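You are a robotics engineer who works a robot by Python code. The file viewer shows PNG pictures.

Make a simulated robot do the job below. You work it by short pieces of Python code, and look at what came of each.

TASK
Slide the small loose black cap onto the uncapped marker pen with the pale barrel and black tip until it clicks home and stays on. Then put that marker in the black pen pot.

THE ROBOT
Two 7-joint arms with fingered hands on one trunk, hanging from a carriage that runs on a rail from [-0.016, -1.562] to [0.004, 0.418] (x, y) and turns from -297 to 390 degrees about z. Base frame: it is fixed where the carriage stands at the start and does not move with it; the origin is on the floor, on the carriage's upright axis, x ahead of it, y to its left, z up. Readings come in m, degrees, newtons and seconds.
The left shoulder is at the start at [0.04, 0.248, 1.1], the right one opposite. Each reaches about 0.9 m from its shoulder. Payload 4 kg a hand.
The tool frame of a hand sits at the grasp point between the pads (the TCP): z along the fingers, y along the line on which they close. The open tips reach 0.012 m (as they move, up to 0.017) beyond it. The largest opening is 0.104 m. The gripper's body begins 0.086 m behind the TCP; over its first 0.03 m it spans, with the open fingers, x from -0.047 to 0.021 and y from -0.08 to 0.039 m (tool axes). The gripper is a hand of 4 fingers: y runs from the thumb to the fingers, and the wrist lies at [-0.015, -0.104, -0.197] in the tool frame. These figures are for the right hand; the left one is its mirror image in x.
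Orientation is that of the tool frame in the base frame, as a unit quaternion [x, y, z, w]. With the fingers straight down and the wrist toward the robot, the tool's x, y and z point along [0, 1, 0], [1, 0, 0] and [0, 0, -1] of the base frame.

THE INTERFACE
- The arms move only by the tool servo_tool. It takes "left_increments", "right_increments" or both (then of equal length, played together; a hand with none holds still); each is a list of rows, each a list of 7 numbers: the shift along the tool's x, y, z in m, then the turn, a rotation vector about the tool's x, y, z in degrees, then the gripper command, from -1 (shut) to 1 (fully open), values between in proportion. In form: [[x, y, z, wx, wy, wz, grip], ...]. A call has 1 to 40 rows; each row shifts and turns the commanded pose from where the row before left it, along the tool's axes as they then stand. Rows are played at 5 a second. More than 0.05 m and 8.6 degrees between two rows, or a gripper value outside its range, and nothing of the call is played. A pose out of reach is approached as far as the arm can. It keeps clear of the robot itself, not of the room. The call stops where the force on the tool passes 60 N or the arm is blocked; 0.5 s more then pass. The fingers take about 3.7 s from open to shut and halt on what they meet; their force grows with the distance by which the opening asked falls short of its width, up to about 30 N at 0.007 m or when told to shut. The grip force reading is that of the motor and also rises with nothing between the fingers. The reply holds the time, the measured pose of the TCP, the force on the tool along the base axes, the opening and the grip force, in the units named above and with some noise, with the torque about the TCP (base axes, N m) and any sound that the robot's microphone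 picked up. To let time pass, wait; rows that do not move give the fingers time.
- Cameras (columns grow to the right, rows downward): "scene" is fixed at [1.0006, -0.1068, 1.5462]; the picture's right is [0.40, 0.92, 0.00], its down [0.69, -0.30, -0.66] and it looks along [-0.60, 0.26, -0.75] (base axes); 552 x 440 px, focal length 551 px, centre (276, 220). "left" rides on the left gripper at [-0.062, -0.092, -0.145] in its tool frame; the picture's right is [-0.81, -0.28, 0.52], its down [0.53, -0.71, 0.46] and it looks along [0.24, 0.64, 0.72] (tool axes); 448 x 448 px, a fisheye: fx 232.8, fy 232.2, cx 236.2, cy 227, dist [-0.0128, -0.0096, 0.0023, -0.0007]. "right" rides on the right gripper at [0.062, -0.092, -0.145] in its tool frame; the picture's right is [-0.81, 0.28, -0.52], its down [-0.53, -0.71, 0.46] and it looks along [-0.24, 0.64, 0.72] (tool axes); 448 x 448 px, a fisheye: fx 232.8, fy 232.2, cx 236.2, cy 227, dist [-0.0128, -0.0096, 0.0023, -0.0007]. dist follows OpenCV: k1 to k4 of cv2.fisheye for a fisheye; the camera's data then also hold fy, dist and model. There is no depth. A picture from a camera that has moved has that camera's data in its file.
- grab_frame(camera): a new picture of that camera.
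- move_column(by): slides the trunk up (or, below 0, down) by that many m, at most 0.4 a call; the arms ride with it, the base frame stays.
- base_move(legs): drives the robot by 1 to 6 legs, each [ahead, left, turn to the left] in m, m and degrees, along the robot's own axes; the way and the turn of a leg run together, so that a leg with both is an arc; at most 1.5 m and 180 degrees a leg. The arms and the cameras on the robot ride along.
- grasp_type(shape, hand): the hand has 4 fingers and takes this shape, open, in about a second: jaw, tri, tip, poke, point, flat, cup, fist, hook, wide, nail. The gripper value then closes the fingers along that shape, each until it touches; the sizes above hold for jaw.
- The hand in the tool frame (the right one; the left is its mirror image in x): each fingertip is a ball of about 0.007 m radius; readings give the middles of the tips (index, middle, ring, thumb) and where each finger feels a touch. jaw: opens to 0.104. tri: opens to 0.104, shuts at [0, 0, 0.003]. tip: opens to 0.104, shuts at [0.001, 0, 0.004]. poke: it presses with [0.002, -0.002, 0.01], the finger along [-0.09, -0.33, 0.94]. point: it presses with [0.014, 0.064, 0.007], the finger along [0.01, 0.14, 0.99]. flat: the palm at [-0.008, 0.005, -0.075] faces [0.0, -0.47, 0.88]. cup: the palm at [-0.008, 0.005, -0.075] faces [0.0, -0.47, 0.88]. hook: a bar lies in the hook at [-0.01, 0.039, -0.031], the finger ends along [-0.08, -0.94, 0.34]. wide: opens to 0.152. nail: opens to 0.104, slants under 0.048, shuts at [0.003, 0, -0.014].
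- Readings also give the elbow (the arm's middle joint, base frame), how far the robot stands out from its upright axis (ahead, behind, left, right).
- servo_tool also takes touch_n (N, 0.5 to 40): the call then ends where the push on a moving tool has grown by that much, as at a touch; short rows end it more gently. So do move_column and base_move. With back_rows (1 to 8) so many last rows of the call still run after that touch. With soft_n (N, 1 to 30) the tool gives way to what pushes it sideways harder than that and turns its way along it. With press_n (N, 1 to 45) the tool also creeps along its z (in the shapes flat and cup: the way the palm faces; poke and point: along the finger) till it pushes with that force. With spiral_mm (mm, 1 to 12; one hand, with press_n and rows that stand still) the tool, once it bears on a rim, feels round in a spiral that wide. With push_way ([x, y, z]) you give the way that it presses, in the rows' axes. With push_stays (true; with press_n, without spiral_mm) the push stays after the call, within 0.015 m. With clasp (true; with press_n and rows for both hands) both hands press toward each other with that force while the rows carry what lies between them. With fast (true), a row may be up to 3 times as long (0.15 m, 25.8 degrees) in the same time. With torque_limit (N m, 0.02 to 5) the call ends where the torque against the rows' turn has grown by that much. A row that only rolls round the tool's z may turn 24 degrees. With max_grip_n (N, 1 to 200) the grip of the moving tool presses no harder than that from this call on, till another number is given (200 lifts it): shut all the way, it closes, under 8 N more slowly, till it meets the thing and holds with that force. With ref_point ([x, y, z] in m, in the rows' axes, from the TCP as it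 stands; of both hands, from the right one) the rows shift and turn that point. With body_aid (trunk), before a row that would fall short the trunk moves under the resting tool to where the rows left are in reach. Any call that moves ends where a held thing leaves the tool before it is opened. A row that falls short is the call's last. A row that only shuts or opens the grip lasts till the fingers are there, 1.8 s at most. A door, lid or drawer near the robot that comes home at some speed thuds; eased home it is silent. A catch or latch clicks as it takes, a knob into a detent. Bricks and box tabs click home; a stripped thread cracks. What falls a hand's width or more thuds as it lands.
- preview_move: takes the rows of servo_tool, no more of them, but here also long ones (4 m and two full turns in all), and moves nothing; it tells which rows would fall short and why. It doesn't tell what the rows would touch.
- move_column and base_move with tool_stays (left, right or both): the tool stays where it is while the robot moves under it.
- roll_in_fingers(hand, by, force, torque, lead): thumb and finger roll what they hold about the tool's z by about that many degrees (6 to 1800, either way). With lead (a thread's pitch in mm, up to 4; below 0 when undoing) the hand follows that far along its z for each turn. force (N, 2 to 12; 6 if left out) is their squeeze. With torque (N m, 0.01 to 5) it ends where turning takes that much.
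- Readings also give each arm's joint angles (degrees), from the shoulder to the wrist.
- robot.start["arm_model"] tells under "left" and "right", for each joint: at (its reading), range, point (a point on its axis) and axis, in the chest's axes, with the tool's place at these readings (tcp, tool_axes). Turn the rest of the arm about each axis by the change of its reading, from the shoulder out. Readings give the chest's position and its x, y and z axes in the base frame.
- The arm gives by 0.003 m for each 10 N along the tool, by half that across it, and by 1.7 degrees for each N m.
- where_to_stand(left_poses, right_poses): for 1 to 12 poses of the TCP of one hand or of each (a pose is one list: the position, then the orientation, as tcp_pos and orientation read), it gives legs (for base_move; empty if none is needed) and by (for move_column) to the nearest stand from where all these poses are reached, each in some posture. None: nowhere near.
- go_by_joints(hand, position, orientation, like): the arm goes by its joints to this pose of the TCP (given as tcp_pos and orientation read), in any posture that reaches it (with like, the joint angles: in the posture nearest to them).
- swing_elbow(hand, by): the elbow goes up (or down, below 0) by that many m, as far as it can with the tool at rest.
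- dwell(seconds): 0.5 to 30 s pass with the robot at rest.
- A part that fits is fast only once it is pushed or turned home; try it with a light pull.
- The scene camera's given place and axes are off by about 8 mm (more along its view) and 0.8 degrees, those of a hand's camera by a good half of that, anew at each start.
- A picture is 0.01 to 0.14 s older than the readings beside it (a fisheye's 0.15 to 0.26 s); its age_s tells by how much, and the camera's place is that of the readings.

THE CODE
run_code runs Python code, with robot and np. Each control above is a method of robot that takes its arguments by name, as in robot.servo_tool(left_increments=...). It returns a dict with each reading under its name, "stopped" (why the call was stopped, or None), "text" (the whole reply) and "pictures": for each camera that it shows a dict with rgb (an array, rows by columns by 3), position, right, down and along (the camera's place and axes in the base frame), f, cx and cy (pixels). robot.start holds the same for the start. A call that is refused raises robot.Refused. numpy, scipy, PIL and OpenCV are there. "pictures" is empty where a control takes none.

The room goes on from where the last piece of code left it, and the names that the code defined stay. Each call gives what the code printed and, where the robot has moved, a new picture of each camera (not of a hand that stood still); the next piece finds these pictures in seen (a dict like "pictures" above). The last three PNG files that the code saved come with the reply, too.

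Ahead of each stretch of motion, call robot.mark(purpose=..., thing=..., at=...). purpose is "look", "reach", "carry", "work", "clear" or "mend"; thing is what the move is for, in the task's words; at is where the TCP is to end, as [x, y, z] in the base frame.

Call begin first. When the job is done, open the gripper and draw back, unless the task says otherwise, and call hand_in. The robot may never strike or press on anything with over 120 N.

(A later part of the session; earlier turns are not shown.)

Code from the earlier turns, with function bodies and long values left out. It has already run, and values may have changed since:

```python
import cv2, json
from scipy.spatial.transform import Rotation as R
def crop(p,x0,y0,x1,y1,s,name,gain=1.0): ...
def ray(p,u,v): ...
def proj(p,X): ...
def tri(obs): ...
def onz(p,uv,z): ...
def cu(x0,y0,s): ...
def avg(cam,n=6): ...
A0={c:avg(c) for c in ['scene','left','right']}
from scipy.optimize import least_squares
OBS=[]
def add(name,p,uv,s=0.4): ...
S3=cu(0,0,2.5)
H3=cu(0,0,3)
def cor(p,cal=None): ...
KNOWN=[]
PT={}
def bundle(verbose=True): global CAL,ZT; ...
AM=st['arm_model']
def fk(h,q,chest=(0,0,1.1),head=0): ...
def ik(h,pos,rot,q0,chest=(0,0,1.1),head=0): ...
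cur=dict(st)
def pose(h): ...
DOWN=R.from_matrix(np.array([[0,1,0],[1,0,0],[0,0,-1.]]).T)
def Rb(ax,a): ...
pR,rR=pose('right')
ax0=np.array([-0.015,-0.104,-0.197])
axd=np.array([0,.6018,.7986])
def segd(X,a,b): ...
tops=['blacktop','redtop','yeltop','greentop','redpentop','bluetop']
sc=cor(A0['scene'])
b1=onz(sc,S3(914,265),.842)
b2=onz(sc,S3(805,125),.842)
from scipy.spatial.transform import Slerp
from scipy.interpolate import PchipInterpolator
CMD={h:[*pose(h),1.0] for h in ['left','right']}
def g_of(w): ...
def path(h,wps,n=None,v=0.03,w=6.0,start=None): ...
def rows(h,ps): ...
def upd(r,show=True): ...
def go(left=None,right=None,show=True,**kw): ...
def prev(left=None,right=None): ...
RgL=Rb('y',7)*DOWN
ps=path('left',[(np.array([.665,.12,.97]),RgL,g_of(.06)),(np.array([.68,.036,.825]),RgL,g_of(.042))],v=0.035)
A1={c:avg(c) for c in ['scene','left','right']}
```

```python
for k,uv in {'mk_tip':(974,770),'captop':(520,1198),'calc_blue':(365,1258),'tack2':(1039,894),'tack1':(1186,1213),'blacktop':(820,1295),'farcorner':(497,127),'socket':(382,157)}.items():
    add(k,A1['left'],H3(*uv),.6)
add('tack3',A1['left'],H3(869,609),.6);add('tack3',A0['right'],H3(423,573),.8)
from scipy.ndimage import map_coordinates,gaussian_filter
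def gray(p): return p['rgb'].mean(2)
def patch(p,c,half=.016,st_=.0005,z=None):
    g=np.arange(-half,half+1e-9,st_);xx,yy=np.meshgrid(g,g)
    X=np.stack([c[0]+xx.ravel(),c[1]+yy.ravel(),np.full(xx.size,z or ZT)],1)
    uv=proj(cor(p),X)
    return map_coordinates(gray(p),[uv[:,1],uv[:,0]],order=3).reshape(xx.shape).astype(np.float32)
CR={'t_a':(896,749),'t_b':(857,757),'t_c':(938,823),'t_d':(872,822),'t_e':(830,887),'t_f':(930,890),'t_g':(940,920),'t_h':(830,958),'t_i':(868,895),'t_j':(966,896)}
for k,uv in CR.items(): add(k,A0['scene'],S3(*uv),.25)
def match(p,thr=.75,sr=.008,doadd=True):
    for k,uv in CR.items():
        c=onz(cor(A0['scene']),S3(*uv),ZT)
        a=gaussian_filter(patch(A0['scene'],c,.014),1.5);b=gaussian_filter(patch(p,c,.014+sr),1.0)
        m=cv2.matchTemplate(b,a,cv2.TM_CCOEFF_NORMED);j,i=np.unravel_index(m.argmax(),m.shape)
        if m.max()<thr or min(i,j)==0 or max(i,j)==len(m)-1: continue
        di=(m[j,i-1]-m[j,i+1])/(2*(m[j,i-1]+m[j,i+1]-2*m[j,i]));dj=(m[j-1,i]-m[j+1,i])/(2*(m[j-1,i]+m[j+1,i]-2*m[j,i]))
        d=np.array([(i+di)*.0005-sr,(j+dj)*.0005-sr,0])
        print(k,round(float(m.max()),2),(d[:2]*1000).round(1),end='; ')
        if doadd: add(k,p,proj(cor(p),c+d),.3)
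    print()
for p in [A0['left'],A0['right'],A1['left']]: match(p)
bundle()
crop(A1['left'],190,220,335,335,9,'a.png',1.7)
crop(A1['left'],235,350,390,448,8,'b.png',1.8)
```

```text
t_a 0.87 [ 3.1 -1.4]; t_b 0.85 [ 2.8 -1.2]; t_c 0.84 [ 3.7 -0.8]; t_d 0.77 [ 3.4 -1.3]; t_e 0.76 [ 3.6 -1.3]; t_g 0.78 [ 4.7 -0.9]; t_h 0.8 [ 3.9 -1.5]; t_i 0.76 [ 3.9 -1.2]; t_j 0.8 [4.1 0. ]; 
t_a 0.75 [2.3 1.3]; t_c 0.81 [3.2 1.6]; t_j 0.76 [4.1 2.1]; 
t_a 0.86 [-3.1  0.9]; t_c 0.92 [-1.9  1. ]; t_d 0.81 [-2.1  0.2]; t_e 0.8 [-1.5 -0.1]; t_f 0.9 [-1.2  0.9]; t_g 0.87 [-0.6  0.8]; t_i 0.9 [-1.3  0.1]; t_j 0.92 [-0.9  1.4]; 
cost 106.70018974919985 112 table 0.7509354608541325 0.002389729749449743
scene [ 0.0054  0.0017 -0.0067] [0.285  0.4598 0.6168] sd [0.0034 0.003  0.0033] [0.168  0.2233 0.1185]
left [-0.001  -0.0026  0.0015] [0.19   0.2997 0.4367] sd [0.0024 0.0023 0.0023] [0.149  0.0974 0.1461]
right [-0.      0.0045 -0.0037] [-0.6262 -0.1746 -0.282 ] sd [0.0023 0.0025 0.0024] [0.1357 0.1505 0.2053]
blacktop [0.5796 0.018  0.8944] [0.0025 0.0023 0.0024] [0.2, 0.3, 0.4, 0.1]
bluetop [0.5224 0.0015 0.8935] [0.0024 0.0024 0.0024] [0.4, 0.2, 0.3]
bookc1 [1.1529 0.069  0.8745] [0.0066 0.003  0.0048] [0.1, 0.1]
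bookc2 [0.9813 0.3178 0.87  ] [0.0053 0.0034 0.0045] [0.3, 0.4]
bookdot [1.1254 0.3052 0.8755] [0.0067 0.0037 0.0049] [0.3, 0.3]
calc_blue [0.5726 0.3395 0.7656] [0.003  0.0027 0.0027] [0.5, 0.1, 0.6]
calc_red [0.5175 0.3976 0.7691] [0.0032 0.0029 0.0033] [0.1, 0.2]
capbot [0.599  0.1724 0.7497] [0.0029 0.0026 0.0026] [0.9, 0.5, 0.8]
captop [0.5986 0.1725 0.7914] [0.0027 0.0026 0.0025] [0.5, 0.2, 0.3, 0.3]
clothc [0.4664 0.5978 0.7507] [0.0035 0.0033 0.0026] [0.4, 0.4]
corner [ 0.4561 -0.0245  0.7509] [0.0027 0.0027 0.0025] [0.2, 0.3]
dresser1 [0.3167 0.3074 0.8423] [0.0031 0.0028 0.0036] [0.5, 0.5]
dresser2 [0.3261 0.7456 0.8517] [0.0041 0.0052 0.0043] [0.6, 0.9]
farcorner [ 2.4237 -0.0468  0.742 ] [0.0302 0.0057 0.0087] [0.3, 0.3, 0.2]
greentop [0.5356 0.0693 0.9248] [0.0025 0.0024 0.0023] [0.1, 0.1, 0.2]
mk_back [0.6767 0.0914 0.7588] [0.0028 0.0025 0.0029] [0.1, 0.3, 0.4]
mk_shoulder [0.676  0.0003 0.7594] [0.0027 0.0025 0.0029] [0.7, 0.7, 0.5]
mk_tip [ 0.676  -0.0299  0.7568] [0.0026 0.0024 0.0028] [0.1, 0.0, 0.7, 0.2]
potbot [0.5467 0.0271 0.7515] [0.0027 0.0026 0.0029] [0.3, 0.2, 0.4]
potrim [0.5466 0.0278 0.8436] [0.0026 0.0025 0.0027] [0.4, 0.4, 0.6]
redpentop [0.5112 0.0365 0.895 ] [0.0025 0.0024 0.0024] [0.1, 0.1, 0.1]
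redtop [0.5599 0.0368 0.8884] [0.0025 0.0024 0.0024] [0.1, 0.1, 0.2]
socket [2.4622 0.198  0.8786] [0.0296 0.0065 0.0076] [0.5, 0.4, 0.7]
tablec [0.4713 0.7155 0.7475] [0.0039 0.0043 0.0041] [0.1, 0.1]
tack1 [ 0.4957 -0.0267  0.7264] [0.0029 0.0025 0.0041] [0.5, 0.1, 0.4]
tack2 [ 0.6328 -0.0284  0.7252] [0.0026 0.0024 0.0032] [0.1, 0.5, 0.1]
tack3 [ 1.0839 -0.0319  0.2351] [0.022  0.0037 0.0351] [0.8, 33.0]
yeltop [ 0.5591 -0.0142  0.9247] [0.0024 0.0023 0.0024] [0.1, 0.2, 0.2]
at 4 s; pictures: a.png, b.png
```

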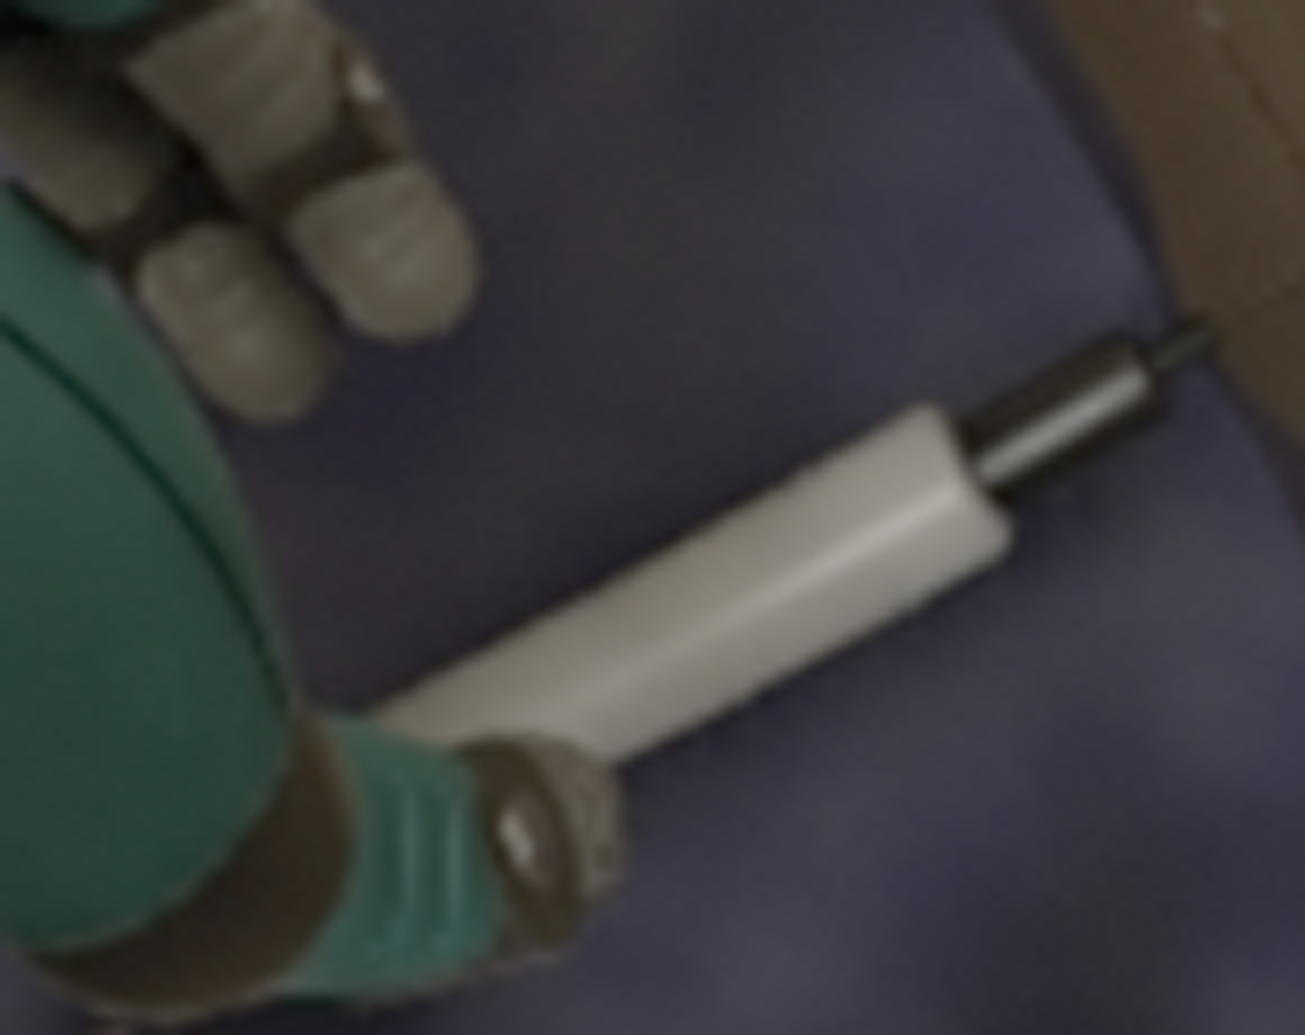

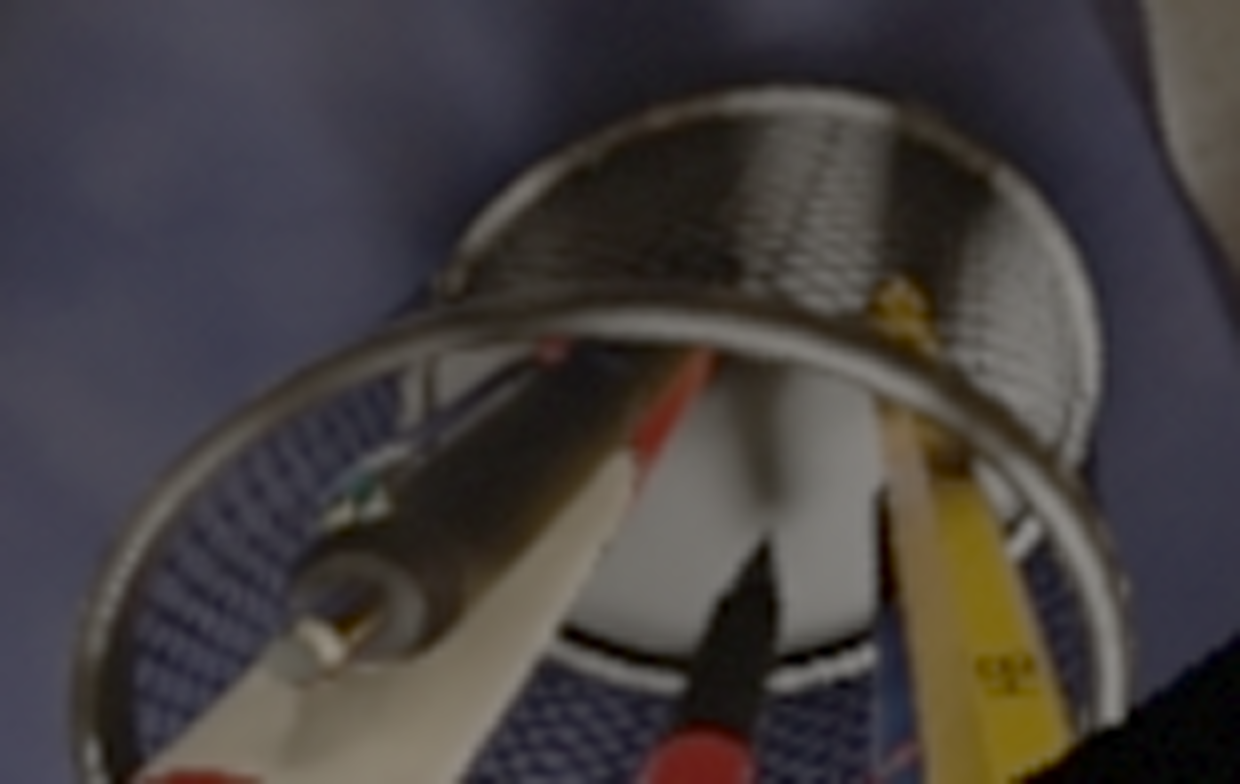

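```python
OBS[:]=[o for o in OBS if o[0]!='tack3']
add('tack3',A1['left'],H3(869,609),.6);add('tack3',A0['right'],H3(423,573),.8)
print([ (uv,onz(cor(A0['right']),H3(*uv),.726)) for uv in [(171,928),(255,791),(343,672),(423,573),(490,500)]])
print([ (uv,onz(cor(A1['left']),H3(*uv),.726)) for uv in [(1186,1213),(1039,894),(869,609),(750,435)]])
OBS[:]=[o for o in OBS if o[0]!='tack3']
add('tack3',A1['left'],H3(869,609),.6);add('tack3',A0['right'],H3(342,671),.8)
C9=cu(190,220,9)
pL,rL=pose('left');ft=np.array(cur['left_fingertips'])
for i,uv in [(0,(402,268)),(1,(263,352))]:
    X=pL+rL.apply(ft[i]);print(proj(cor(A1['left']),X),proj(A1['left'],X),C9(*uv))
    KNOWN.append((X,A1['left'],np.array(C9(*uv)),1.2))
add('mk_shoulder',A1['left'],C9(972,468),.6)
bundle(False)
for k in ['mk_back','mk_shoulder','mk_tip','captop','capbot']+tops: print(k,PT[k])
def unit(v): v=np.array(v,float);return v/np.linalg.norm(v)
def edges(p,a,b,rad,ts,sign=1,sw=0.004):
    """outline points of a cylinder a->b; sign=+1 if it is brighter than its ground, 0 either"""
    q=cor(p);ax=unit(b-a);out=[];g=gray(p)
    for t in ts:
        c=a+t*(b-a);n=unit(np.cross(ax,c-q['position']))
        for s in (1,-1):
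            u=np.linspace(rad-sw,rad+sw,81);uv=proj(q,c+s*u[:,None]*n)
            I=map_coordinates(g,[uv[:,1],uv[:,0]],order=3);d=-np.gradient(I)
            d=np.abs(d) if sign==0 else d*sign
            k=d.argmax()
            if 0<k<80: out.append((p,uv[k],s,d[k]))
    return out
def fitcyl(E,a,b,rad,fixr=False):
    ax=unit(b-a);e1=unit(np.cross(ax,[.3,.5,.8]));e2=np.cross(ax,e1)
    rs=[(*ray(cor(p),*uv),s) for p,uv,s,_ in E]
    def ends(x): return a+x[0]*e1+x[1]*e2,b+x[2]*e1+x[3]*e2
    def res(x):
        A,B=ends(x);u=unit(B-A)
        return np.array([(s*((o-A)@unit(np.cross(u,d)))-(rad if fixr else x[4]))*1000 for o,d,s in rs]+list(x[:4]*10))
    s=least_squares(res,[0,0,0,0,rad],loss='soft_l1',f_scale=.25,x_scale=.001)
    return (*ends(s.x),s.x[4],np.median(np.abs(s.fun)))
a,b=PT['mk_shoulder'],PT['mk_back']
E=edges(A0['scene'],a,b,.0092,np.linspace(.1,.9,12))+edges(A1['left'],a,b,.0092,np.linspace(.05,.45,12))+edges(A0['left'],a,b,.0092,np.linspace(.1,.9,5))+edges(A0['right'],a,b,.0092,np.linspace(.1,.9,5))
print(fitcyl(E,a,b,.0092))
```

```text
[((171, 928), array([ 0.4959, -0.0264,  0.726 ])), ((255, 791), array([ 0.6319, -0.0275,  0.726 ])), ((343, 672), array([ 0.7683, -0.0305,  0.726 ])), ((423, 573), array([ 0.9072, -0.0315,  0.726 ])), ((490, 500), array([ 1.0407, -0.0344,  0.726 ]))]
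[((1186, 1213), array([ 0.4949, -0.027 ,  0.726 ])), ((1039, 894), array([ 0.6328, -0.0285,  0.726 ])), ((869, 609), array([ 0.7697, -0.0296,  0.726 ])), ((750, 435), array([ 0.9058, -0.0313,  0.726 ]))]
[233.0946 244.9788] [232.9776 241.0171] (234.22222222222223, 249.33333333333334)
[217.6075 253.7971] [217.554  249.7453] (218.77777777777777, 258.6666666666667)
cost 28.308540772730744 118 table 0.7526258897784467 0.0018971546441397407
scene [ 0.0044  0.0026 -0.0102] [0.2425 0.5419 0.6089] sd [0.003  0.0028 0.0023] [0.1659 0.2092 0.1168]
left [-0.0019 -0.0062  0.0016] [0.2326 0.2713 0.4661] sd [0.0008 0.0009 0.0022] [0.1424 0.0877 0.1402]
right [ 0.0016  0.0035 -0.0023] [-0.4799 -0.1186 -0.2073] sd [0.0019 0.0017 0.0021] [0.1239 0.1432 0.188 ]
mk_back [0.6801 0.0902 0.7607]
mk_shoulder [ 0.6795 -0.0011  0.7615]
mk_tip [ 0.6792 -0.0311  0.7585]
captop [0.602  0.1713 0.7931]
capbot [0.6024 0.1713 0.7514]
blacktop [0.5828 0.0168 0.8961]
redtop [0.5631 0.0355 0.8901]
yeltop [ 0.5622 -0.0155  0.9263]
greentop [0.5387 0.0681 0.9264]
redpentop [0.5144 0.0353 0.8966]
bluetop [0.5256 0.0003 0.8951]
(array([ 0.6794, -0.0011,  0.7605]), array([0.6805, 0.0902, 0.7602]), np.float64(0.009070001323124558), np.float64(0.10545155724713245))
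at 4 s; pictures: none, as the robot has not moved
```

```python
q0=np.array(cur['left_joint angles'])
for yy in [.03,.036]:
  for tilt in [6,7,9]:
    Rg=Rb('y',tilt)*DOWN;p=np.array([.6805,yy,.765])
    q,e,P=ik('left',p,Rg,q0)
    w=P[5];hb=w+Rg.apply(axd)*.11;cam=p+Rg.apply([-.062,-.092,-.145])
    print(yy,tilt,P[3],'hand',np.array([segd(PT[n],w,hb) for n in tops[:4]]),'fore',np.array([segd(PT[n],P[3],w) for n in tops[2:5]]),'cam',np.array([np.linalg.norm(PT[n]-cam) for n in tops[:3]]))
_,_,P=fk('left',q0)
S4=cu(150,150,4)
for uv in [(372,190),(420,115),(510,5),(610,260),(690,140),(755,25)]:
    o,d=ray(cor(A1['scene']),*S4(*uv));u=unit(P[5]-P[3]);print(uv,round((o-P[3])@unit(np.cross(u,d)),4))
```

```text
0.03 6 [0.3364 0.2828 0.9691] hand [0.0587 0.0721 0.0808 0.0772] fore [0.0835 0.0505 0.098 ] cam [0.0579 0.0841 0.0457]
0.03 7 [0.3375 0.2799 0.9707] hand [0.0612 0.075  0.0832 0.0808] fore [0.0859 0.0525 0.1003] cam [0.0594 0.0859 0.048 ]
0.03 9 [0.3394 0.2738 0.9739] hand [0.0663 0.0808 0.0881 0.0878] fore [0.0909 0.0565 0.1045] cam [0.0628 0.0897 0.0529]
0.036 6 [0.3355 0.2878 0.9685] hand [0.0618 0.0731 0.0854 0.0757] fore [0.088  0.0524 0.1008] cam [0.0529 0.0794 0.0439]
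0.036 7 [0.3366 0.2849 0.97  ] hand [0.0642 0.076  0.0876 0.0793] fore [0.0902 0.0546 0.103 ] cam [0.0546 0.0813 0.0463]
0.036 9 [0.3387 0.2788 0.9732] hand [0.0691 0.0817 0.0923 0.0864] fore [0.095  0.0587 0.1073] cam [0.0583 0.0852 0.0514]
(372, 190) -0.035
(420, 115) -0.0339
(510, 5) -0.026
(610, 260) 0.0444
(690, 140) 0.0529
(755, 25) 0.0582
at 4 s; pictures: none, as the robot has not moved
```

```python
RgL=Rb('z',-0.6)*Rb('y',7.5)*DOWN
robot.mark(purpose='reach',thing='the uncapped marker pen',at=[0.6795,0.034,0.765])
r=go(left=path('left',[(np.array([.6795,.034,.773]),RgL,g_of(.029))],n=6),show=False)
print(cur['stopped'],cur['left_elbow'],cur['left_wrist_force'],cur['left_fingertips'])
if r['stopped'] is None:
    r=go(left=[[np.array([.6795,.034,z]),RgL,g_of(.029)] for z in np.arange(.7718,.7625,-.0012)],touch_n=1.5)
A2={c:avg(c,4) for c in ['scene','left','right']}
crop(A2['scene'],150,150,450,440,4,'a.png',1.5)
crop(A2['left'],170,170,360,350,6,'b.png',1.7)
crop(A2['right'],0,160,130,310,8,'c.png',1.7)
```

```text
left off aim [-0.0007 -0.0006 -0.0027] [ 0.29 -0.04  0.01]
None [0.3391, 0.2864, 0.9779] [0.8, -1.1, 1.4] [[-0.0057, 0.0213, 0.0045], [0.0113, 0.022, 0.0044], [0.0272, 0.0219, 0.0], [-0.0004, -0.0217, 0.0031]]
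clock: 7.8
left_tcp_pos: [0.6793, 0.0341, 0.7643]
left_orientation: [0.709, 0.702, -0.044, -0.048]
left_wrist_force: [-0.2, 0.5, -0.4]
left_torque: [-0.01, -0.01, -0.01]
left_width: 0.0299
left_grip_force: 0.0
left_shape: jaw
left_fingertips: [[-0.0057, 0.0213, 0.0045], [0.0113, 0.022, 0.0044], [0.0272, 0.0219, 0.0], [0.0, -0.0229, 0.0031]]
left_touch: [[-0.0102, 0.0225, 0.0119], -, -, -]
left_joint angles: [64.9, 11.2, -67.8, 62.8, 38.6, -72.3, 48.4]
left_elbow: [0.3348, 0.2816, 0.9725]
right_tcp_pos: [0.5967, -0.2216, 1.1499]
right_orientation: [0.706, 0.708, 0.0, 0.0]
right_wrist_force: [0.1, -0.7, -0.2]
right_torque: [0.01, 0.0, -0.02]
right_width: 0.1039
right_grip_force: 0.0
right_shape: jaw
right_fingertips: [[0.0062, 0.0582, 0.0031], [-0.011, 0.0591, 0.0043], [-0.0286, 0.0583, 0.0], [0.0, -0.0593, 0.0018]]
right_joint angles: [98.1, 43.1, -61.8, 91.8, -110.6, 97.7, -137.9]
right_elbow: [0.2931, -0.4505, 1.1501]
left joints allow a turn about the tool's z of: [70.0, -50.0]
trunk travel left (down, up): [-0.382, 0.381]
robot x, y, heading: [-0.0009, 0.0007, 0.1]
stands out: [0.743, 0.094, 0.365, 0.531]
chest position: [0.0002, 0.0, 1.0996]
chest axes: [[1.0, 0.0, 0.0001], [0.0, 1.0, 0.0], [-0.0001, 0.0, 1.0]]
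stopped in row 8 (left hand): the force on the tool changed by as much as was asked; the commanded pose now lies on the row's line, as far along as the tool got
left off aim [-0.0002  0.0001  0.0009] [ 0.29 -0.04  0.01]
at 8 s; pictures: scene, left, a.png, b.png, c.png
```

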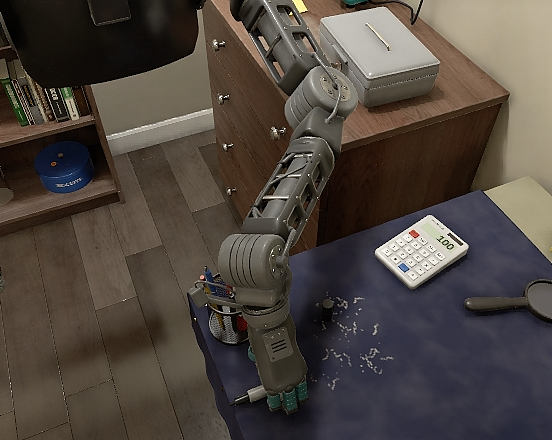

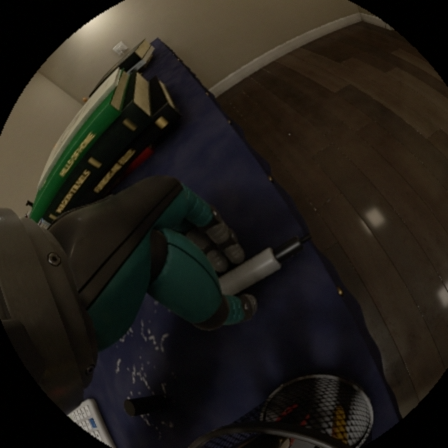

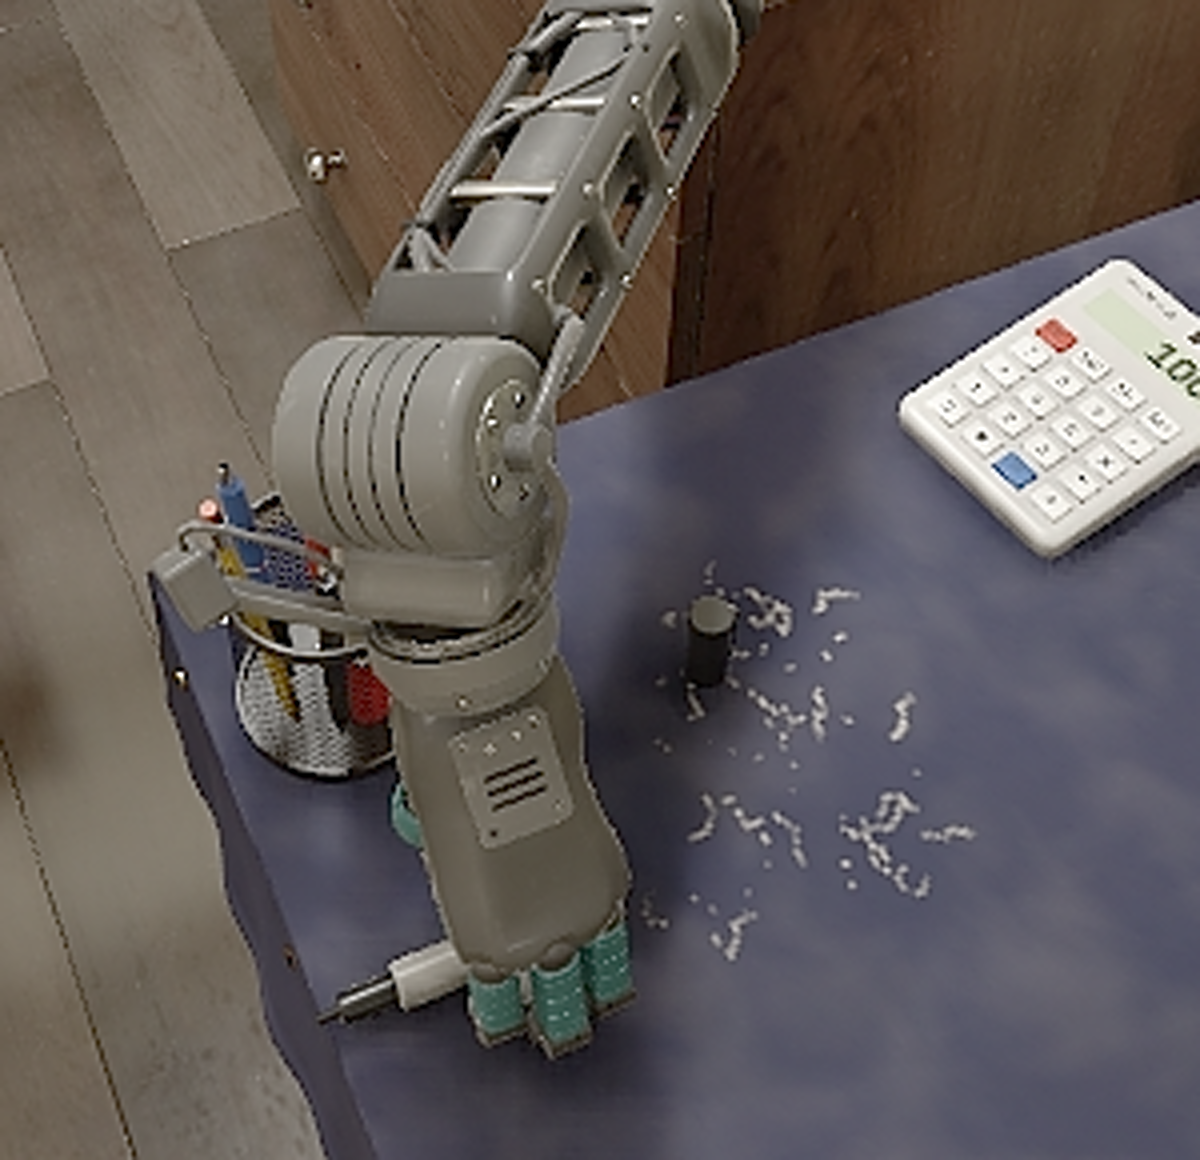

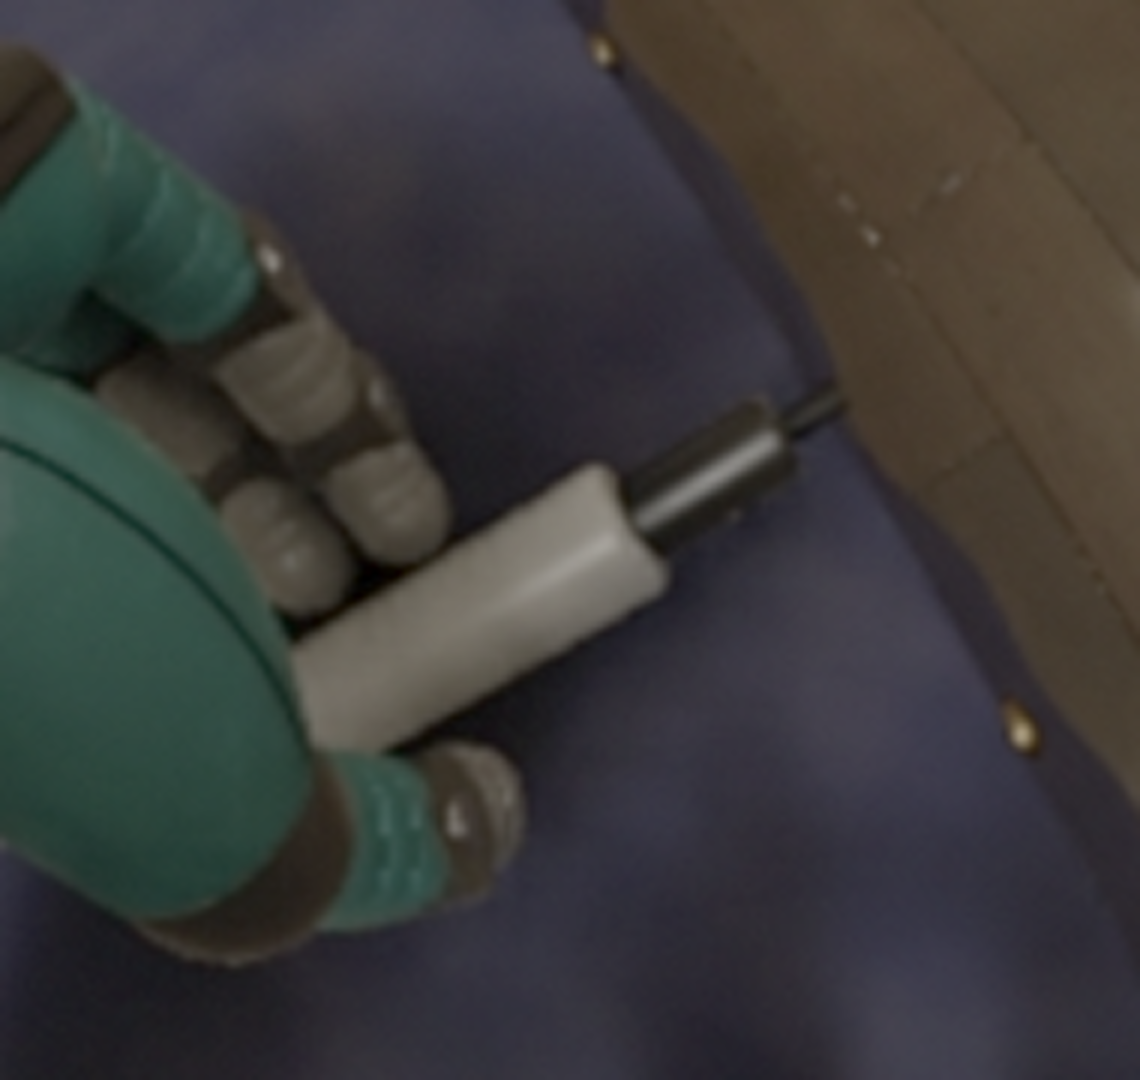

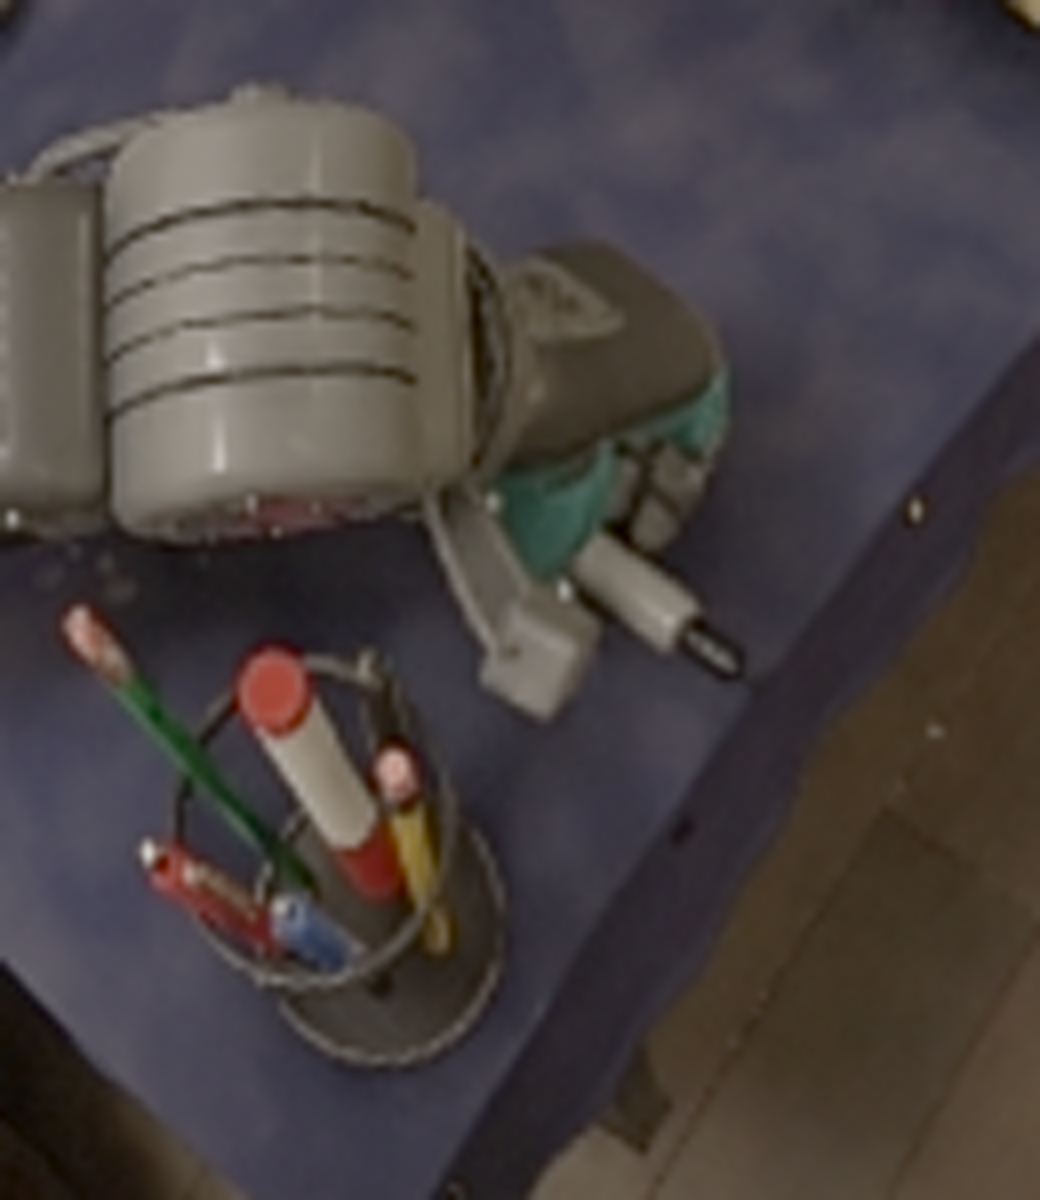

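```python
CMD['left']=[np.array([.6795,.034,.7643]),RgL,g_of(.029)]
r=go(left=[[np.array([.6795,.034,.7643]),RgL,-1.0]])
B={c:avg(c,3) for c in ['left']}
crop(B['left'],170,170,360,350,6,'b.png',1.7)
```

```text
clock: 9.8
left_tcp_pos: [0.6806, 0.0348, 0.767]
left_orientation: [0.709, 0.702, -0.044, -0.048]
left_wrist_force: [-0.9, 1.4, 3.3]
left_mean force: [-0.46, 0.03, 0.9]
left_torque: [0.02, 0.04, 0.02]
left_width: 0.0093
left_grip_force: 30.4
left_shape: jaw
left_fingertips: [[-0.0036, 0.0122, 0.0052], [0.0105, 0.0095, 0.0035], [0.0279, 0.0032, -0.0015], [-0.003, -0.0127, 0.0024]]
left_touch: [[-0.0052, 0.0094, 0.0049], [0.0099, 0.0045, 0.0053], [0.0251, 0.0006, 0.0039], [-0.0024, -0.0088, 0.0044]]
left_joint angles: [64.9, 11.2, -67.8, 62.8, 38.7, -72.4, 48.3]
left_elbow: [0.3387, 0.2839, 0.9765]
right_tcp_pos: [0.5968, -0.2214, 1.15]
right_orientation: [0.706, 0.708, 0.0, 0.0]
right_wrist_force: [0.0, 0.6, -0.4]
right_mean force: [0.21, 0.15, 0.05]
right_torque: [0.0, 0.05, 0.01]
right_width: 0.1039
right_grip_force: 0.0
right_shape: jaw
right_fingertips: [[0.0062, 0.0582, 0.0031], [-0.011, 0.0591, 0.0043], [-0.0286, 0.0583, 0.0], [0.0, -0.0593, 0.0018]]
right_joint angles: [98.1, 43.1, -61.8, 91.8, -110.6, 97.6, -137.9]
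right_elbow: [0.2931, -0.4505, 1.1501]
left joints allow a turn about the tool's z of: [70.0, -50.0]
trunk travel left (down, up): [-0.382, 0.381]
robot x, y, heading: [-0.0009, 0.0007, 0.1]
stands out: [0.734, 0.094, 0.365, 0.531]
chest position: [0.0002, 0.0002, 1.0996]
chest axes: [[1.0, 0.0001, 0.0001], [-0.0001, 1.0, 0.0002], [-0.0001, -0.0002, 1.0]]
left off aim [0.0011 0.0008 0.0027] [ 0.29 -0.04  0.01]
at 10 s; pictures: scene, left, b.png
```

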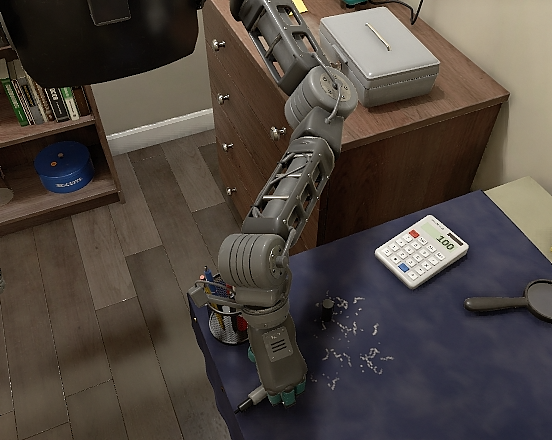

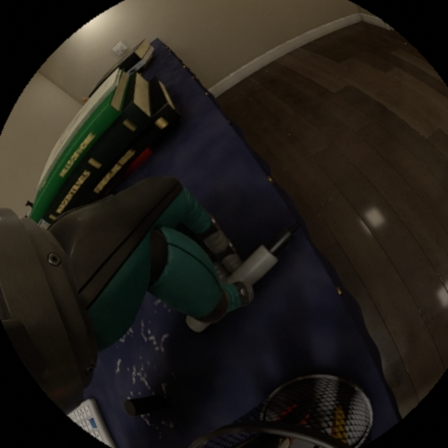

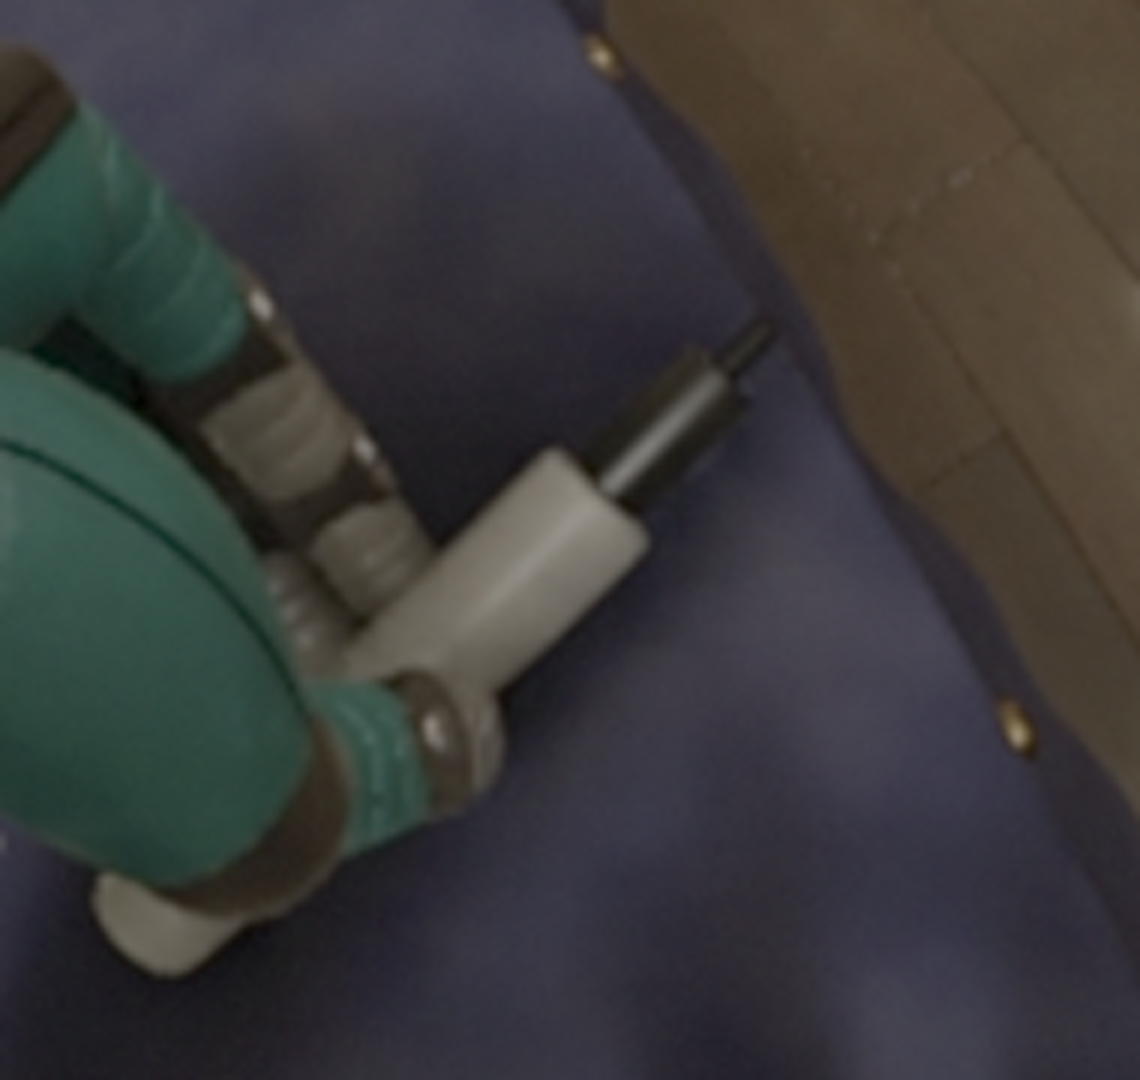

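```python
robot.mark(purpose='reach',thing='the small loose black cap',at=[0.602,0.172,0.78])
r=upd(robot.grasp_type(shape='tri',hand='right'),False)
print({k:cur[k] for k in ['right_fingertips','right_width','left_fingertips','left_touch','left_tcp_pos','left_grip_force']})
RaL=Rb('x',-30)*Rb('z',-15)*DOWN
paL=np.array([.66,.31,.89])
psL=path('left',[(np.array([.682,.036,.81]),RgL,-1),(np.array([.678,.11,.875]),Rb('x',-6)*Rb('y',5)*DOWN,-1),(paL,RaL,-1)],n=20)
q=np.array(cur['left_joint angles'])
for i,s_ in enumerate(psL):
    q,e,P=ik('left',s_[0],s_[1],q)
    if i%3==1: print(i,s_[0],q.round(0),round(e,1),P[3],P[5])
prev(left=psL)
B={c:avg(c,3) for c in ['right']}
crop(B['right'],150,130,448,400,3,'b.png',1.7)
```

```text
{'right_fingertips': [[0.0083, 0.0583, 0.0026], [-0.0082, 0.0596, 0.0039], [-0.0242, -0.0061, -0.053], [0.0, -0.0593, 0.0018]], 'right_width': 0.1021, 'left_fingertips': [[-0.0049, 0.0112, 0.0039], [0.0105, 0.0095, 0.0035], [0.027, 0.0049, -0.001], [-0.003, -0.0127, 0.0024]], 'left_touch': [[-0.0054, 0.0091, 0.0047], [0.0095, 0.005, 0.0051], [0.0266, -0.0002, 0.0032], [-0.0024, -0.0076, 0.0039]], 'left_tcp_pos': [0.6808, 0.035, 0.7672], 'left_grip_force': 30.0}
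1 [0.6811 0.0345 0.7867] [ 66.  12. -67.  64.  40. -74.  48.] 0.0 [0.3412 0.286  0.9813] [0.6034 0.0503 0.996 ]
4 [0.6817 0.0436 0.8292] [ 68.  14. -65.  68.  42. -78.  48.] 0.0 [0.3437 0.301  0.9942] [0.6019 0.0643 1.0372]
7 [0.6788 0.0962 0.8708] [ 68.  24. -60.  77.  46. -79.  46.] 0.0 [0.3315 0.3536 0.9992] [0.5934 0.1295 1.0749]
10 [0.6748 0.1543 0.8815] [ 63.  34. -54.  84.  54. -72.  39.] 0.0 [0.3001 0.4104 0.9892] [0.5825 0.2171 1.0755]
13 [0.6695 0.215  0.8871] [ 57.  43. -47.  86.  66. -64.  28.] 0.0 [0.2627 0.455  0.982 ] [0.5731 0.3094 1.0656]
16 [0.6641 0.2707 0.8895] [ 52.  49. -40.  83.  79. -59.  13.] 0.0 [0.2335 0.4803 0.9778] [0.5666 0.39   1.0518]
19 [0.66 0.31 0.89] [ 48.  51. -35.  79.  89. -59.   2.] 0.0 [0.2191 0.4899 0.9746] [0.5629 0.4446 1.0401]
every row is in reach
left fingertips at the last pose, as now bent (base frame): [[0.67, 0.301, 0.892], [0.672, 0.316, 0.884], [0.671, 0.333, 0.88], [0.647, 0.309, 0.889]]
at 11 s; pictures: scene, b.png
```

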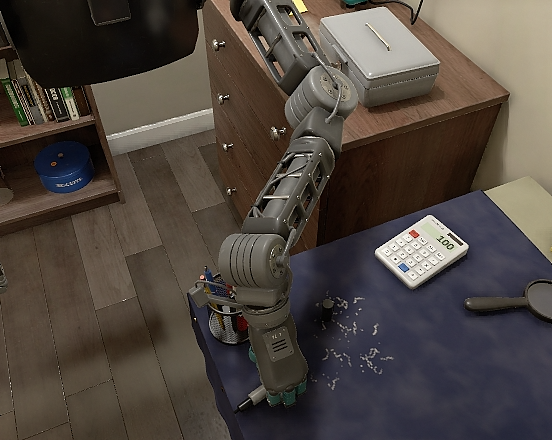

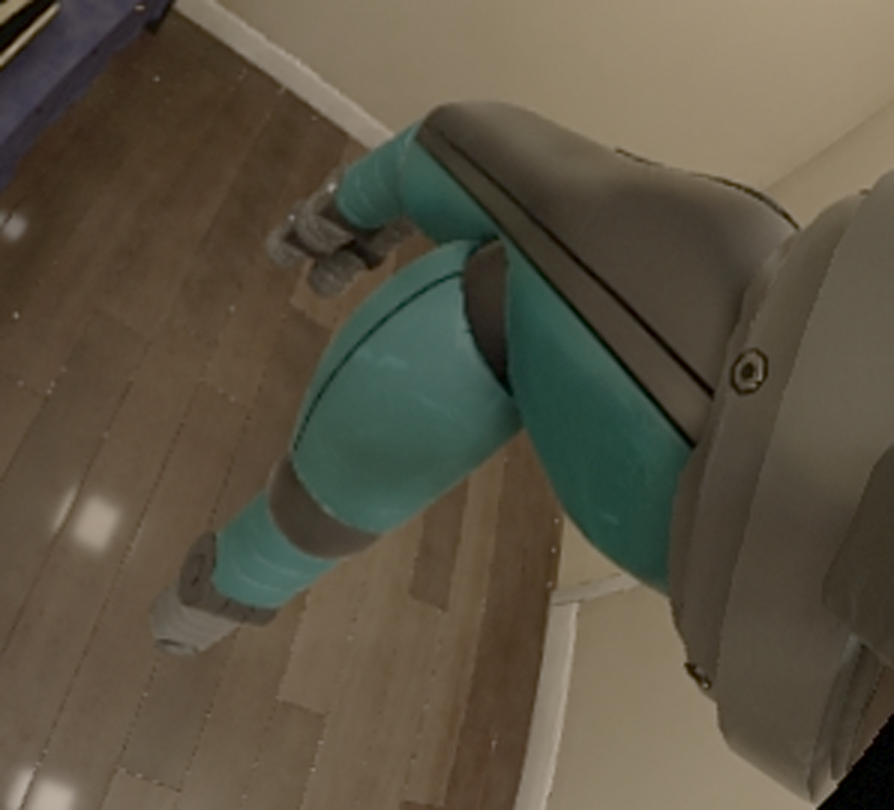

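```python
RaL=Rb('x',-25)*Rb('z',-14)*DOWN
paL=np.array([.69,.29,.945])
psL=path('left',[(np.array([.683,.036,.82]),RgL,-1),(np.array([.688,.11,.905]),Rb('x',-5)*Rb('y',5)*DOWN,-1),(paL,RaL,-1)],n=19)
q=np.array(cur['left_joint angles'])
for i,s_ in enumerate(psL):
    q,e,P=ik('left',s_[0],s_[1],q)
    if i%3==0: print(i,s_[0],q.round(0),round(e,1),P[3],P[5])
sc=cor(A0['scene']);b1=onz(sc,S3(914,265),.845);o,d=ray(sc,*S3(914,222));t=(b1[:2]-o[:2])@d[:2]/(d[:2]@d[:2]);print('box corner',b1,o+t*d)
RcR=Rb('z',5)*DOWN
psR=path('right',[(np.array([.60,.04,1.04]),RcR,g_of(.065)),(np.array([.602,.165,.95]),RcR,g_of(.048)),(np.array([.602,.171,.835]),RcR,g_of(.04))],n=21)
q=np.array(cur['right_joint angles'])
for i,s_ in enumerate(psR+[[np.array([.602,.171,.783]),RcR,0]]):
    q,e,P=ik('right',s_[0],s_[1],q)
    if i%3==0: print(i,s_[0],q.round(0),round(e,1),P[3],P[5],round(min(segd(PT[n],P[3],P[5]) for n in tops),3))
psR=[CMD['right']]*8+psR
psL=psL+[psL[-1]]*(len(psR)-len(psL))
prev(left=psL,right=psR)
for a,b in list(zip(psL,psR))[8::2]: print(a[0],b[0])
```

```text
0 [0.6802 0.0341 0.7749] [ 65.  11. -67.  63.  39. -73.  48.] 0.0 [0.3394 0.285  0.9767] [0.6025 0.0499 0.9842]
3 [0.683  0.036  0.8198] [ 69.  12. -66.  65.  41. -77.  47.] 0.0 [0.3458 0.2884 0.9946] [0.6053 0.0518 1.0291]
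6 [0.6863 0.0677 0.8746] [ 71.  18. -62.  71.  45. -80.  46.] 0.0 [0.3443 0.3215 1.0092] [0.6035 0.093  1.081 ]
9 [0.6884 0.1257 0.9118] [ 70.  27. -56.  78.  50. -79.  41.] 0.0 [0.3287 0.3719 1.0128] [0.5991 0.1683 1.1125]
12 [0.6894 0.187  0.9322] [ 66.  36. -49.  81.  60. -72.  31.] 0.0 [0.2999 0.4209 1.0059] [0.5942 0.2629 1.1199]
15 [0.6899 0.2468 0.9428] [ 62.  42. -42.  79.  71. -68.  18.] 0.0 [0.2747 0.4515 1.0009] [0.5923 0.3496 1.116 ]
18 [0.69  0.29  0.945] [ 59.  45. -37.  75.  80. -66.   8.] 0.0 [0.2612 0.4646 0.9976] [0.5922 0.4095 1.107 ]
box corner [0.2329 0.4528 0.845 ] [0.2299 0.4486 0.8872]
0 [ 0.5968 -0.2079  1.1463] [  98.   42.  -62.   92. -111.   98. -137.] 0.0 [ 0.2959 -0.4437  1.1504] [ 0.4924 -0.2234  1.3436] 0.468
3 [ 0.5975 -0.1474  1.1269] [  97.   36.  -64.   92. -113.   97. -131.] 0.0 [ 0.3164 -0.4142  1.1483] [ 0.4934 -0.1649  1.3243] 0.427
6 [ 0.5985 -0.0678  1.0946] [  96.   27.  -68.   91. -117.   95. -125.] 0.0 [ 0.3404 -0.3676  1.1422] [ 0.4949 -0.088   1.2919] 0.373
9 [0.5997 0.0192 1.0513] [  94.   16.  -72.   85. -121.   92. -120.] 0.0 [ 0.3591 -0.3069  1.1311] [ 0.4968 -0.0041  1.2487] 0.316
12 [0.6012 0.1158 1.001 ] [  92.    1.  -77.   73. -126.   88. -116.] 0.0 [ 0.3646 -0.2246  1.1177] [0.4984 0.0917 1.1983] 0.267
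15 [0.602  0.1661 0.9403] [  88.   -7.  -81.   65. -130.   82. -114.] 0.0 [ 0.3583 -0.1784  1.0936] [0.4992 0.142  1.1376] 0.214
18 [0.602  0.1705 0.8709] [  82.   -7.  -85.   64. -134.   77. -111.] 0.0 [ 0.3553 -0.1756  1.0609] [0.4992 0.1464 1.0683] 0.156
21 [0.602 0.171 0.783] [  76.   -9.  -90.   59. -138.   70. -108.] 0.0 [ 0.3459 -0.1682  1.0209] [0.4992 0.1469 0.9803] 0.092
every row is in reach
left fingertips at the last pose, as now bent (base frame): [[0.701, 0.281, 0.946], [0.702, 0.296, 0.94], [0.701, 0.314, 0.938], [0.677, 0.289, 0.944]]
right fingertips at the last pose, as now bent (base frame): [[0.658, 0.184, 0.832], [0.661, 0.167, 0.831], [0.597, 0.145, 0.888], [0.543, 0.166, 0.833]]
[0.6879 0.1069 0.9035] [ 0.5968 -0.2079  1.1463]
[0.6887 0.1455 0.9195] [ 0.5973 -0.1703  1.1348]
[0.6894 0.187  0.9322] [ 0.5978 -0.1224  1.1176]
[0.6898 0.2279 0.9404] [ 0.5985 -0.0678  1.0946]
[0.69   0.2638 0.9442] [ 0.5993 -0.0099  1.0667]
[0.69  0.29  0.945] [0.6001 0.0485 1.0355]
[0.69  0.29  0.945] [0.6012 0.1158 1.001 ]
[0.69  0.29  0.945] [0.602  0.1612 0.9618]
[0.69  0.29  0.945] [0.602  0.1682 0.917 ]
[0.69  0.29  0.945] [0.602  0.1705 0.8709]
[0.69  0.29  0.945] [0.602 0.171 0.835]
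at 11 s; pictures: scene
```

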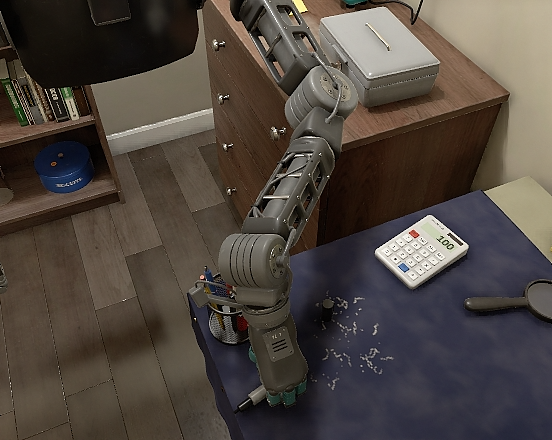

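```python
psL=psL[:19]
psR=[CMD['right']]*8+path('right',[(np.array([.60,.0,1.04]),RcR,g_of(.06))],n=11)
robot.mark(purpose='carry',thing='the uncapped marker pen',at=paL.tolist())
r=go(left=psL,right=psR)
A3={c:avg(c) for c in ['scene','left','right']};cur3=dict(cur)
crop(A3['right'],0,0,448,448,3,'a.png',1.7)
crop(A3['left'],0,0,448,448,3,'b.png',1.7)
crop(A3['scene'],150,100,552,440,3,'c.png',1.5)
```

```text
clock: 15.0
left_tcp_pos: [0.6906, 0.2891, 0.9454]
left_orientation: [0.768, 0.603, -0.133, 0.17]
left_wrist_force: [-0.7, -0.9, -0.1]
left_torque: [-0.03, 0.0, 0.01]
left_width: 0.0082
left_grip_force: 30.1
left_shape: jaw
left_fingertips: [[-0.0061, 0.0098, 0.003], [0.0096, 0.0097, 0.0029], [0.0273, 0.0072, 0.0008], [0.0009, -0.0141, 0.0021]]
left_touch: [[-0.0058, 0.0059, 0.0043], [0.0099, 0.0047, 0.0046], [0.0301, 0.0044, 0.0067], [0.0012, -0.0088, 0.004]]
left_joint angles: [59.7, 44.9, -37.5, 74.5, 79.6, -66.5, 8.0]
left_elbow: [0.2619, 0.4645, 0.9974]
right_tcp_pos: [0.5986, -0.0009, 1.0391]
right_orientation: [0.677, 0.736, 0.0, -0.002]
right_wrist_force: [-0.3, -0.1, -0.2]
right_torque: [-0.01, -0.03, -0.01]
right_width: 0.0607
right_grip_force: 0.1
right_shape: tri
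right_fingertips: [[0.0084, 0.0372, 0.0037], [-0.0092, 0.037, 0.0037], [-0.0249, -0.0065, -0.0555], [0.0005, -0.0386, 0.0031]]
right_joint angles: [92.8, 19.3, -72.6, 88.9, -120.7, 90.9, -120.3]
right_elbow: [0.3535, -0.3265, 1.1219]
left joints allow a turn about the tool's z of: [60.0, -120.0]
right joints allow a turn about the tool's z of: [100.0, -40.0]
the left forearm leant on something, up to 6 N
trunk travel left (down, up): [-0.382, 0.381]
robot x, y, heading: [-0.0009, 0.0007, 0.1]
stands out: [0.744, 0.094, 0.544, 0.402]
chest position: [0.0011, 0.0008, 1.0988]
chest axes: [[1.0, 0.0, 0.0002], [0.0, 1.0, 0.0], [-0.0002, 0.0, 1.0]]
left off aim [ 0.0006 -0.0009  0.0004] [0.07 0.07 0.26]
right off aim [-0.0014 -0.0009 -0.0009] [ 0.15  0.17 -0.22]
at 15 s; pictures: scene, right, left, a.png, b.png, c.png
```

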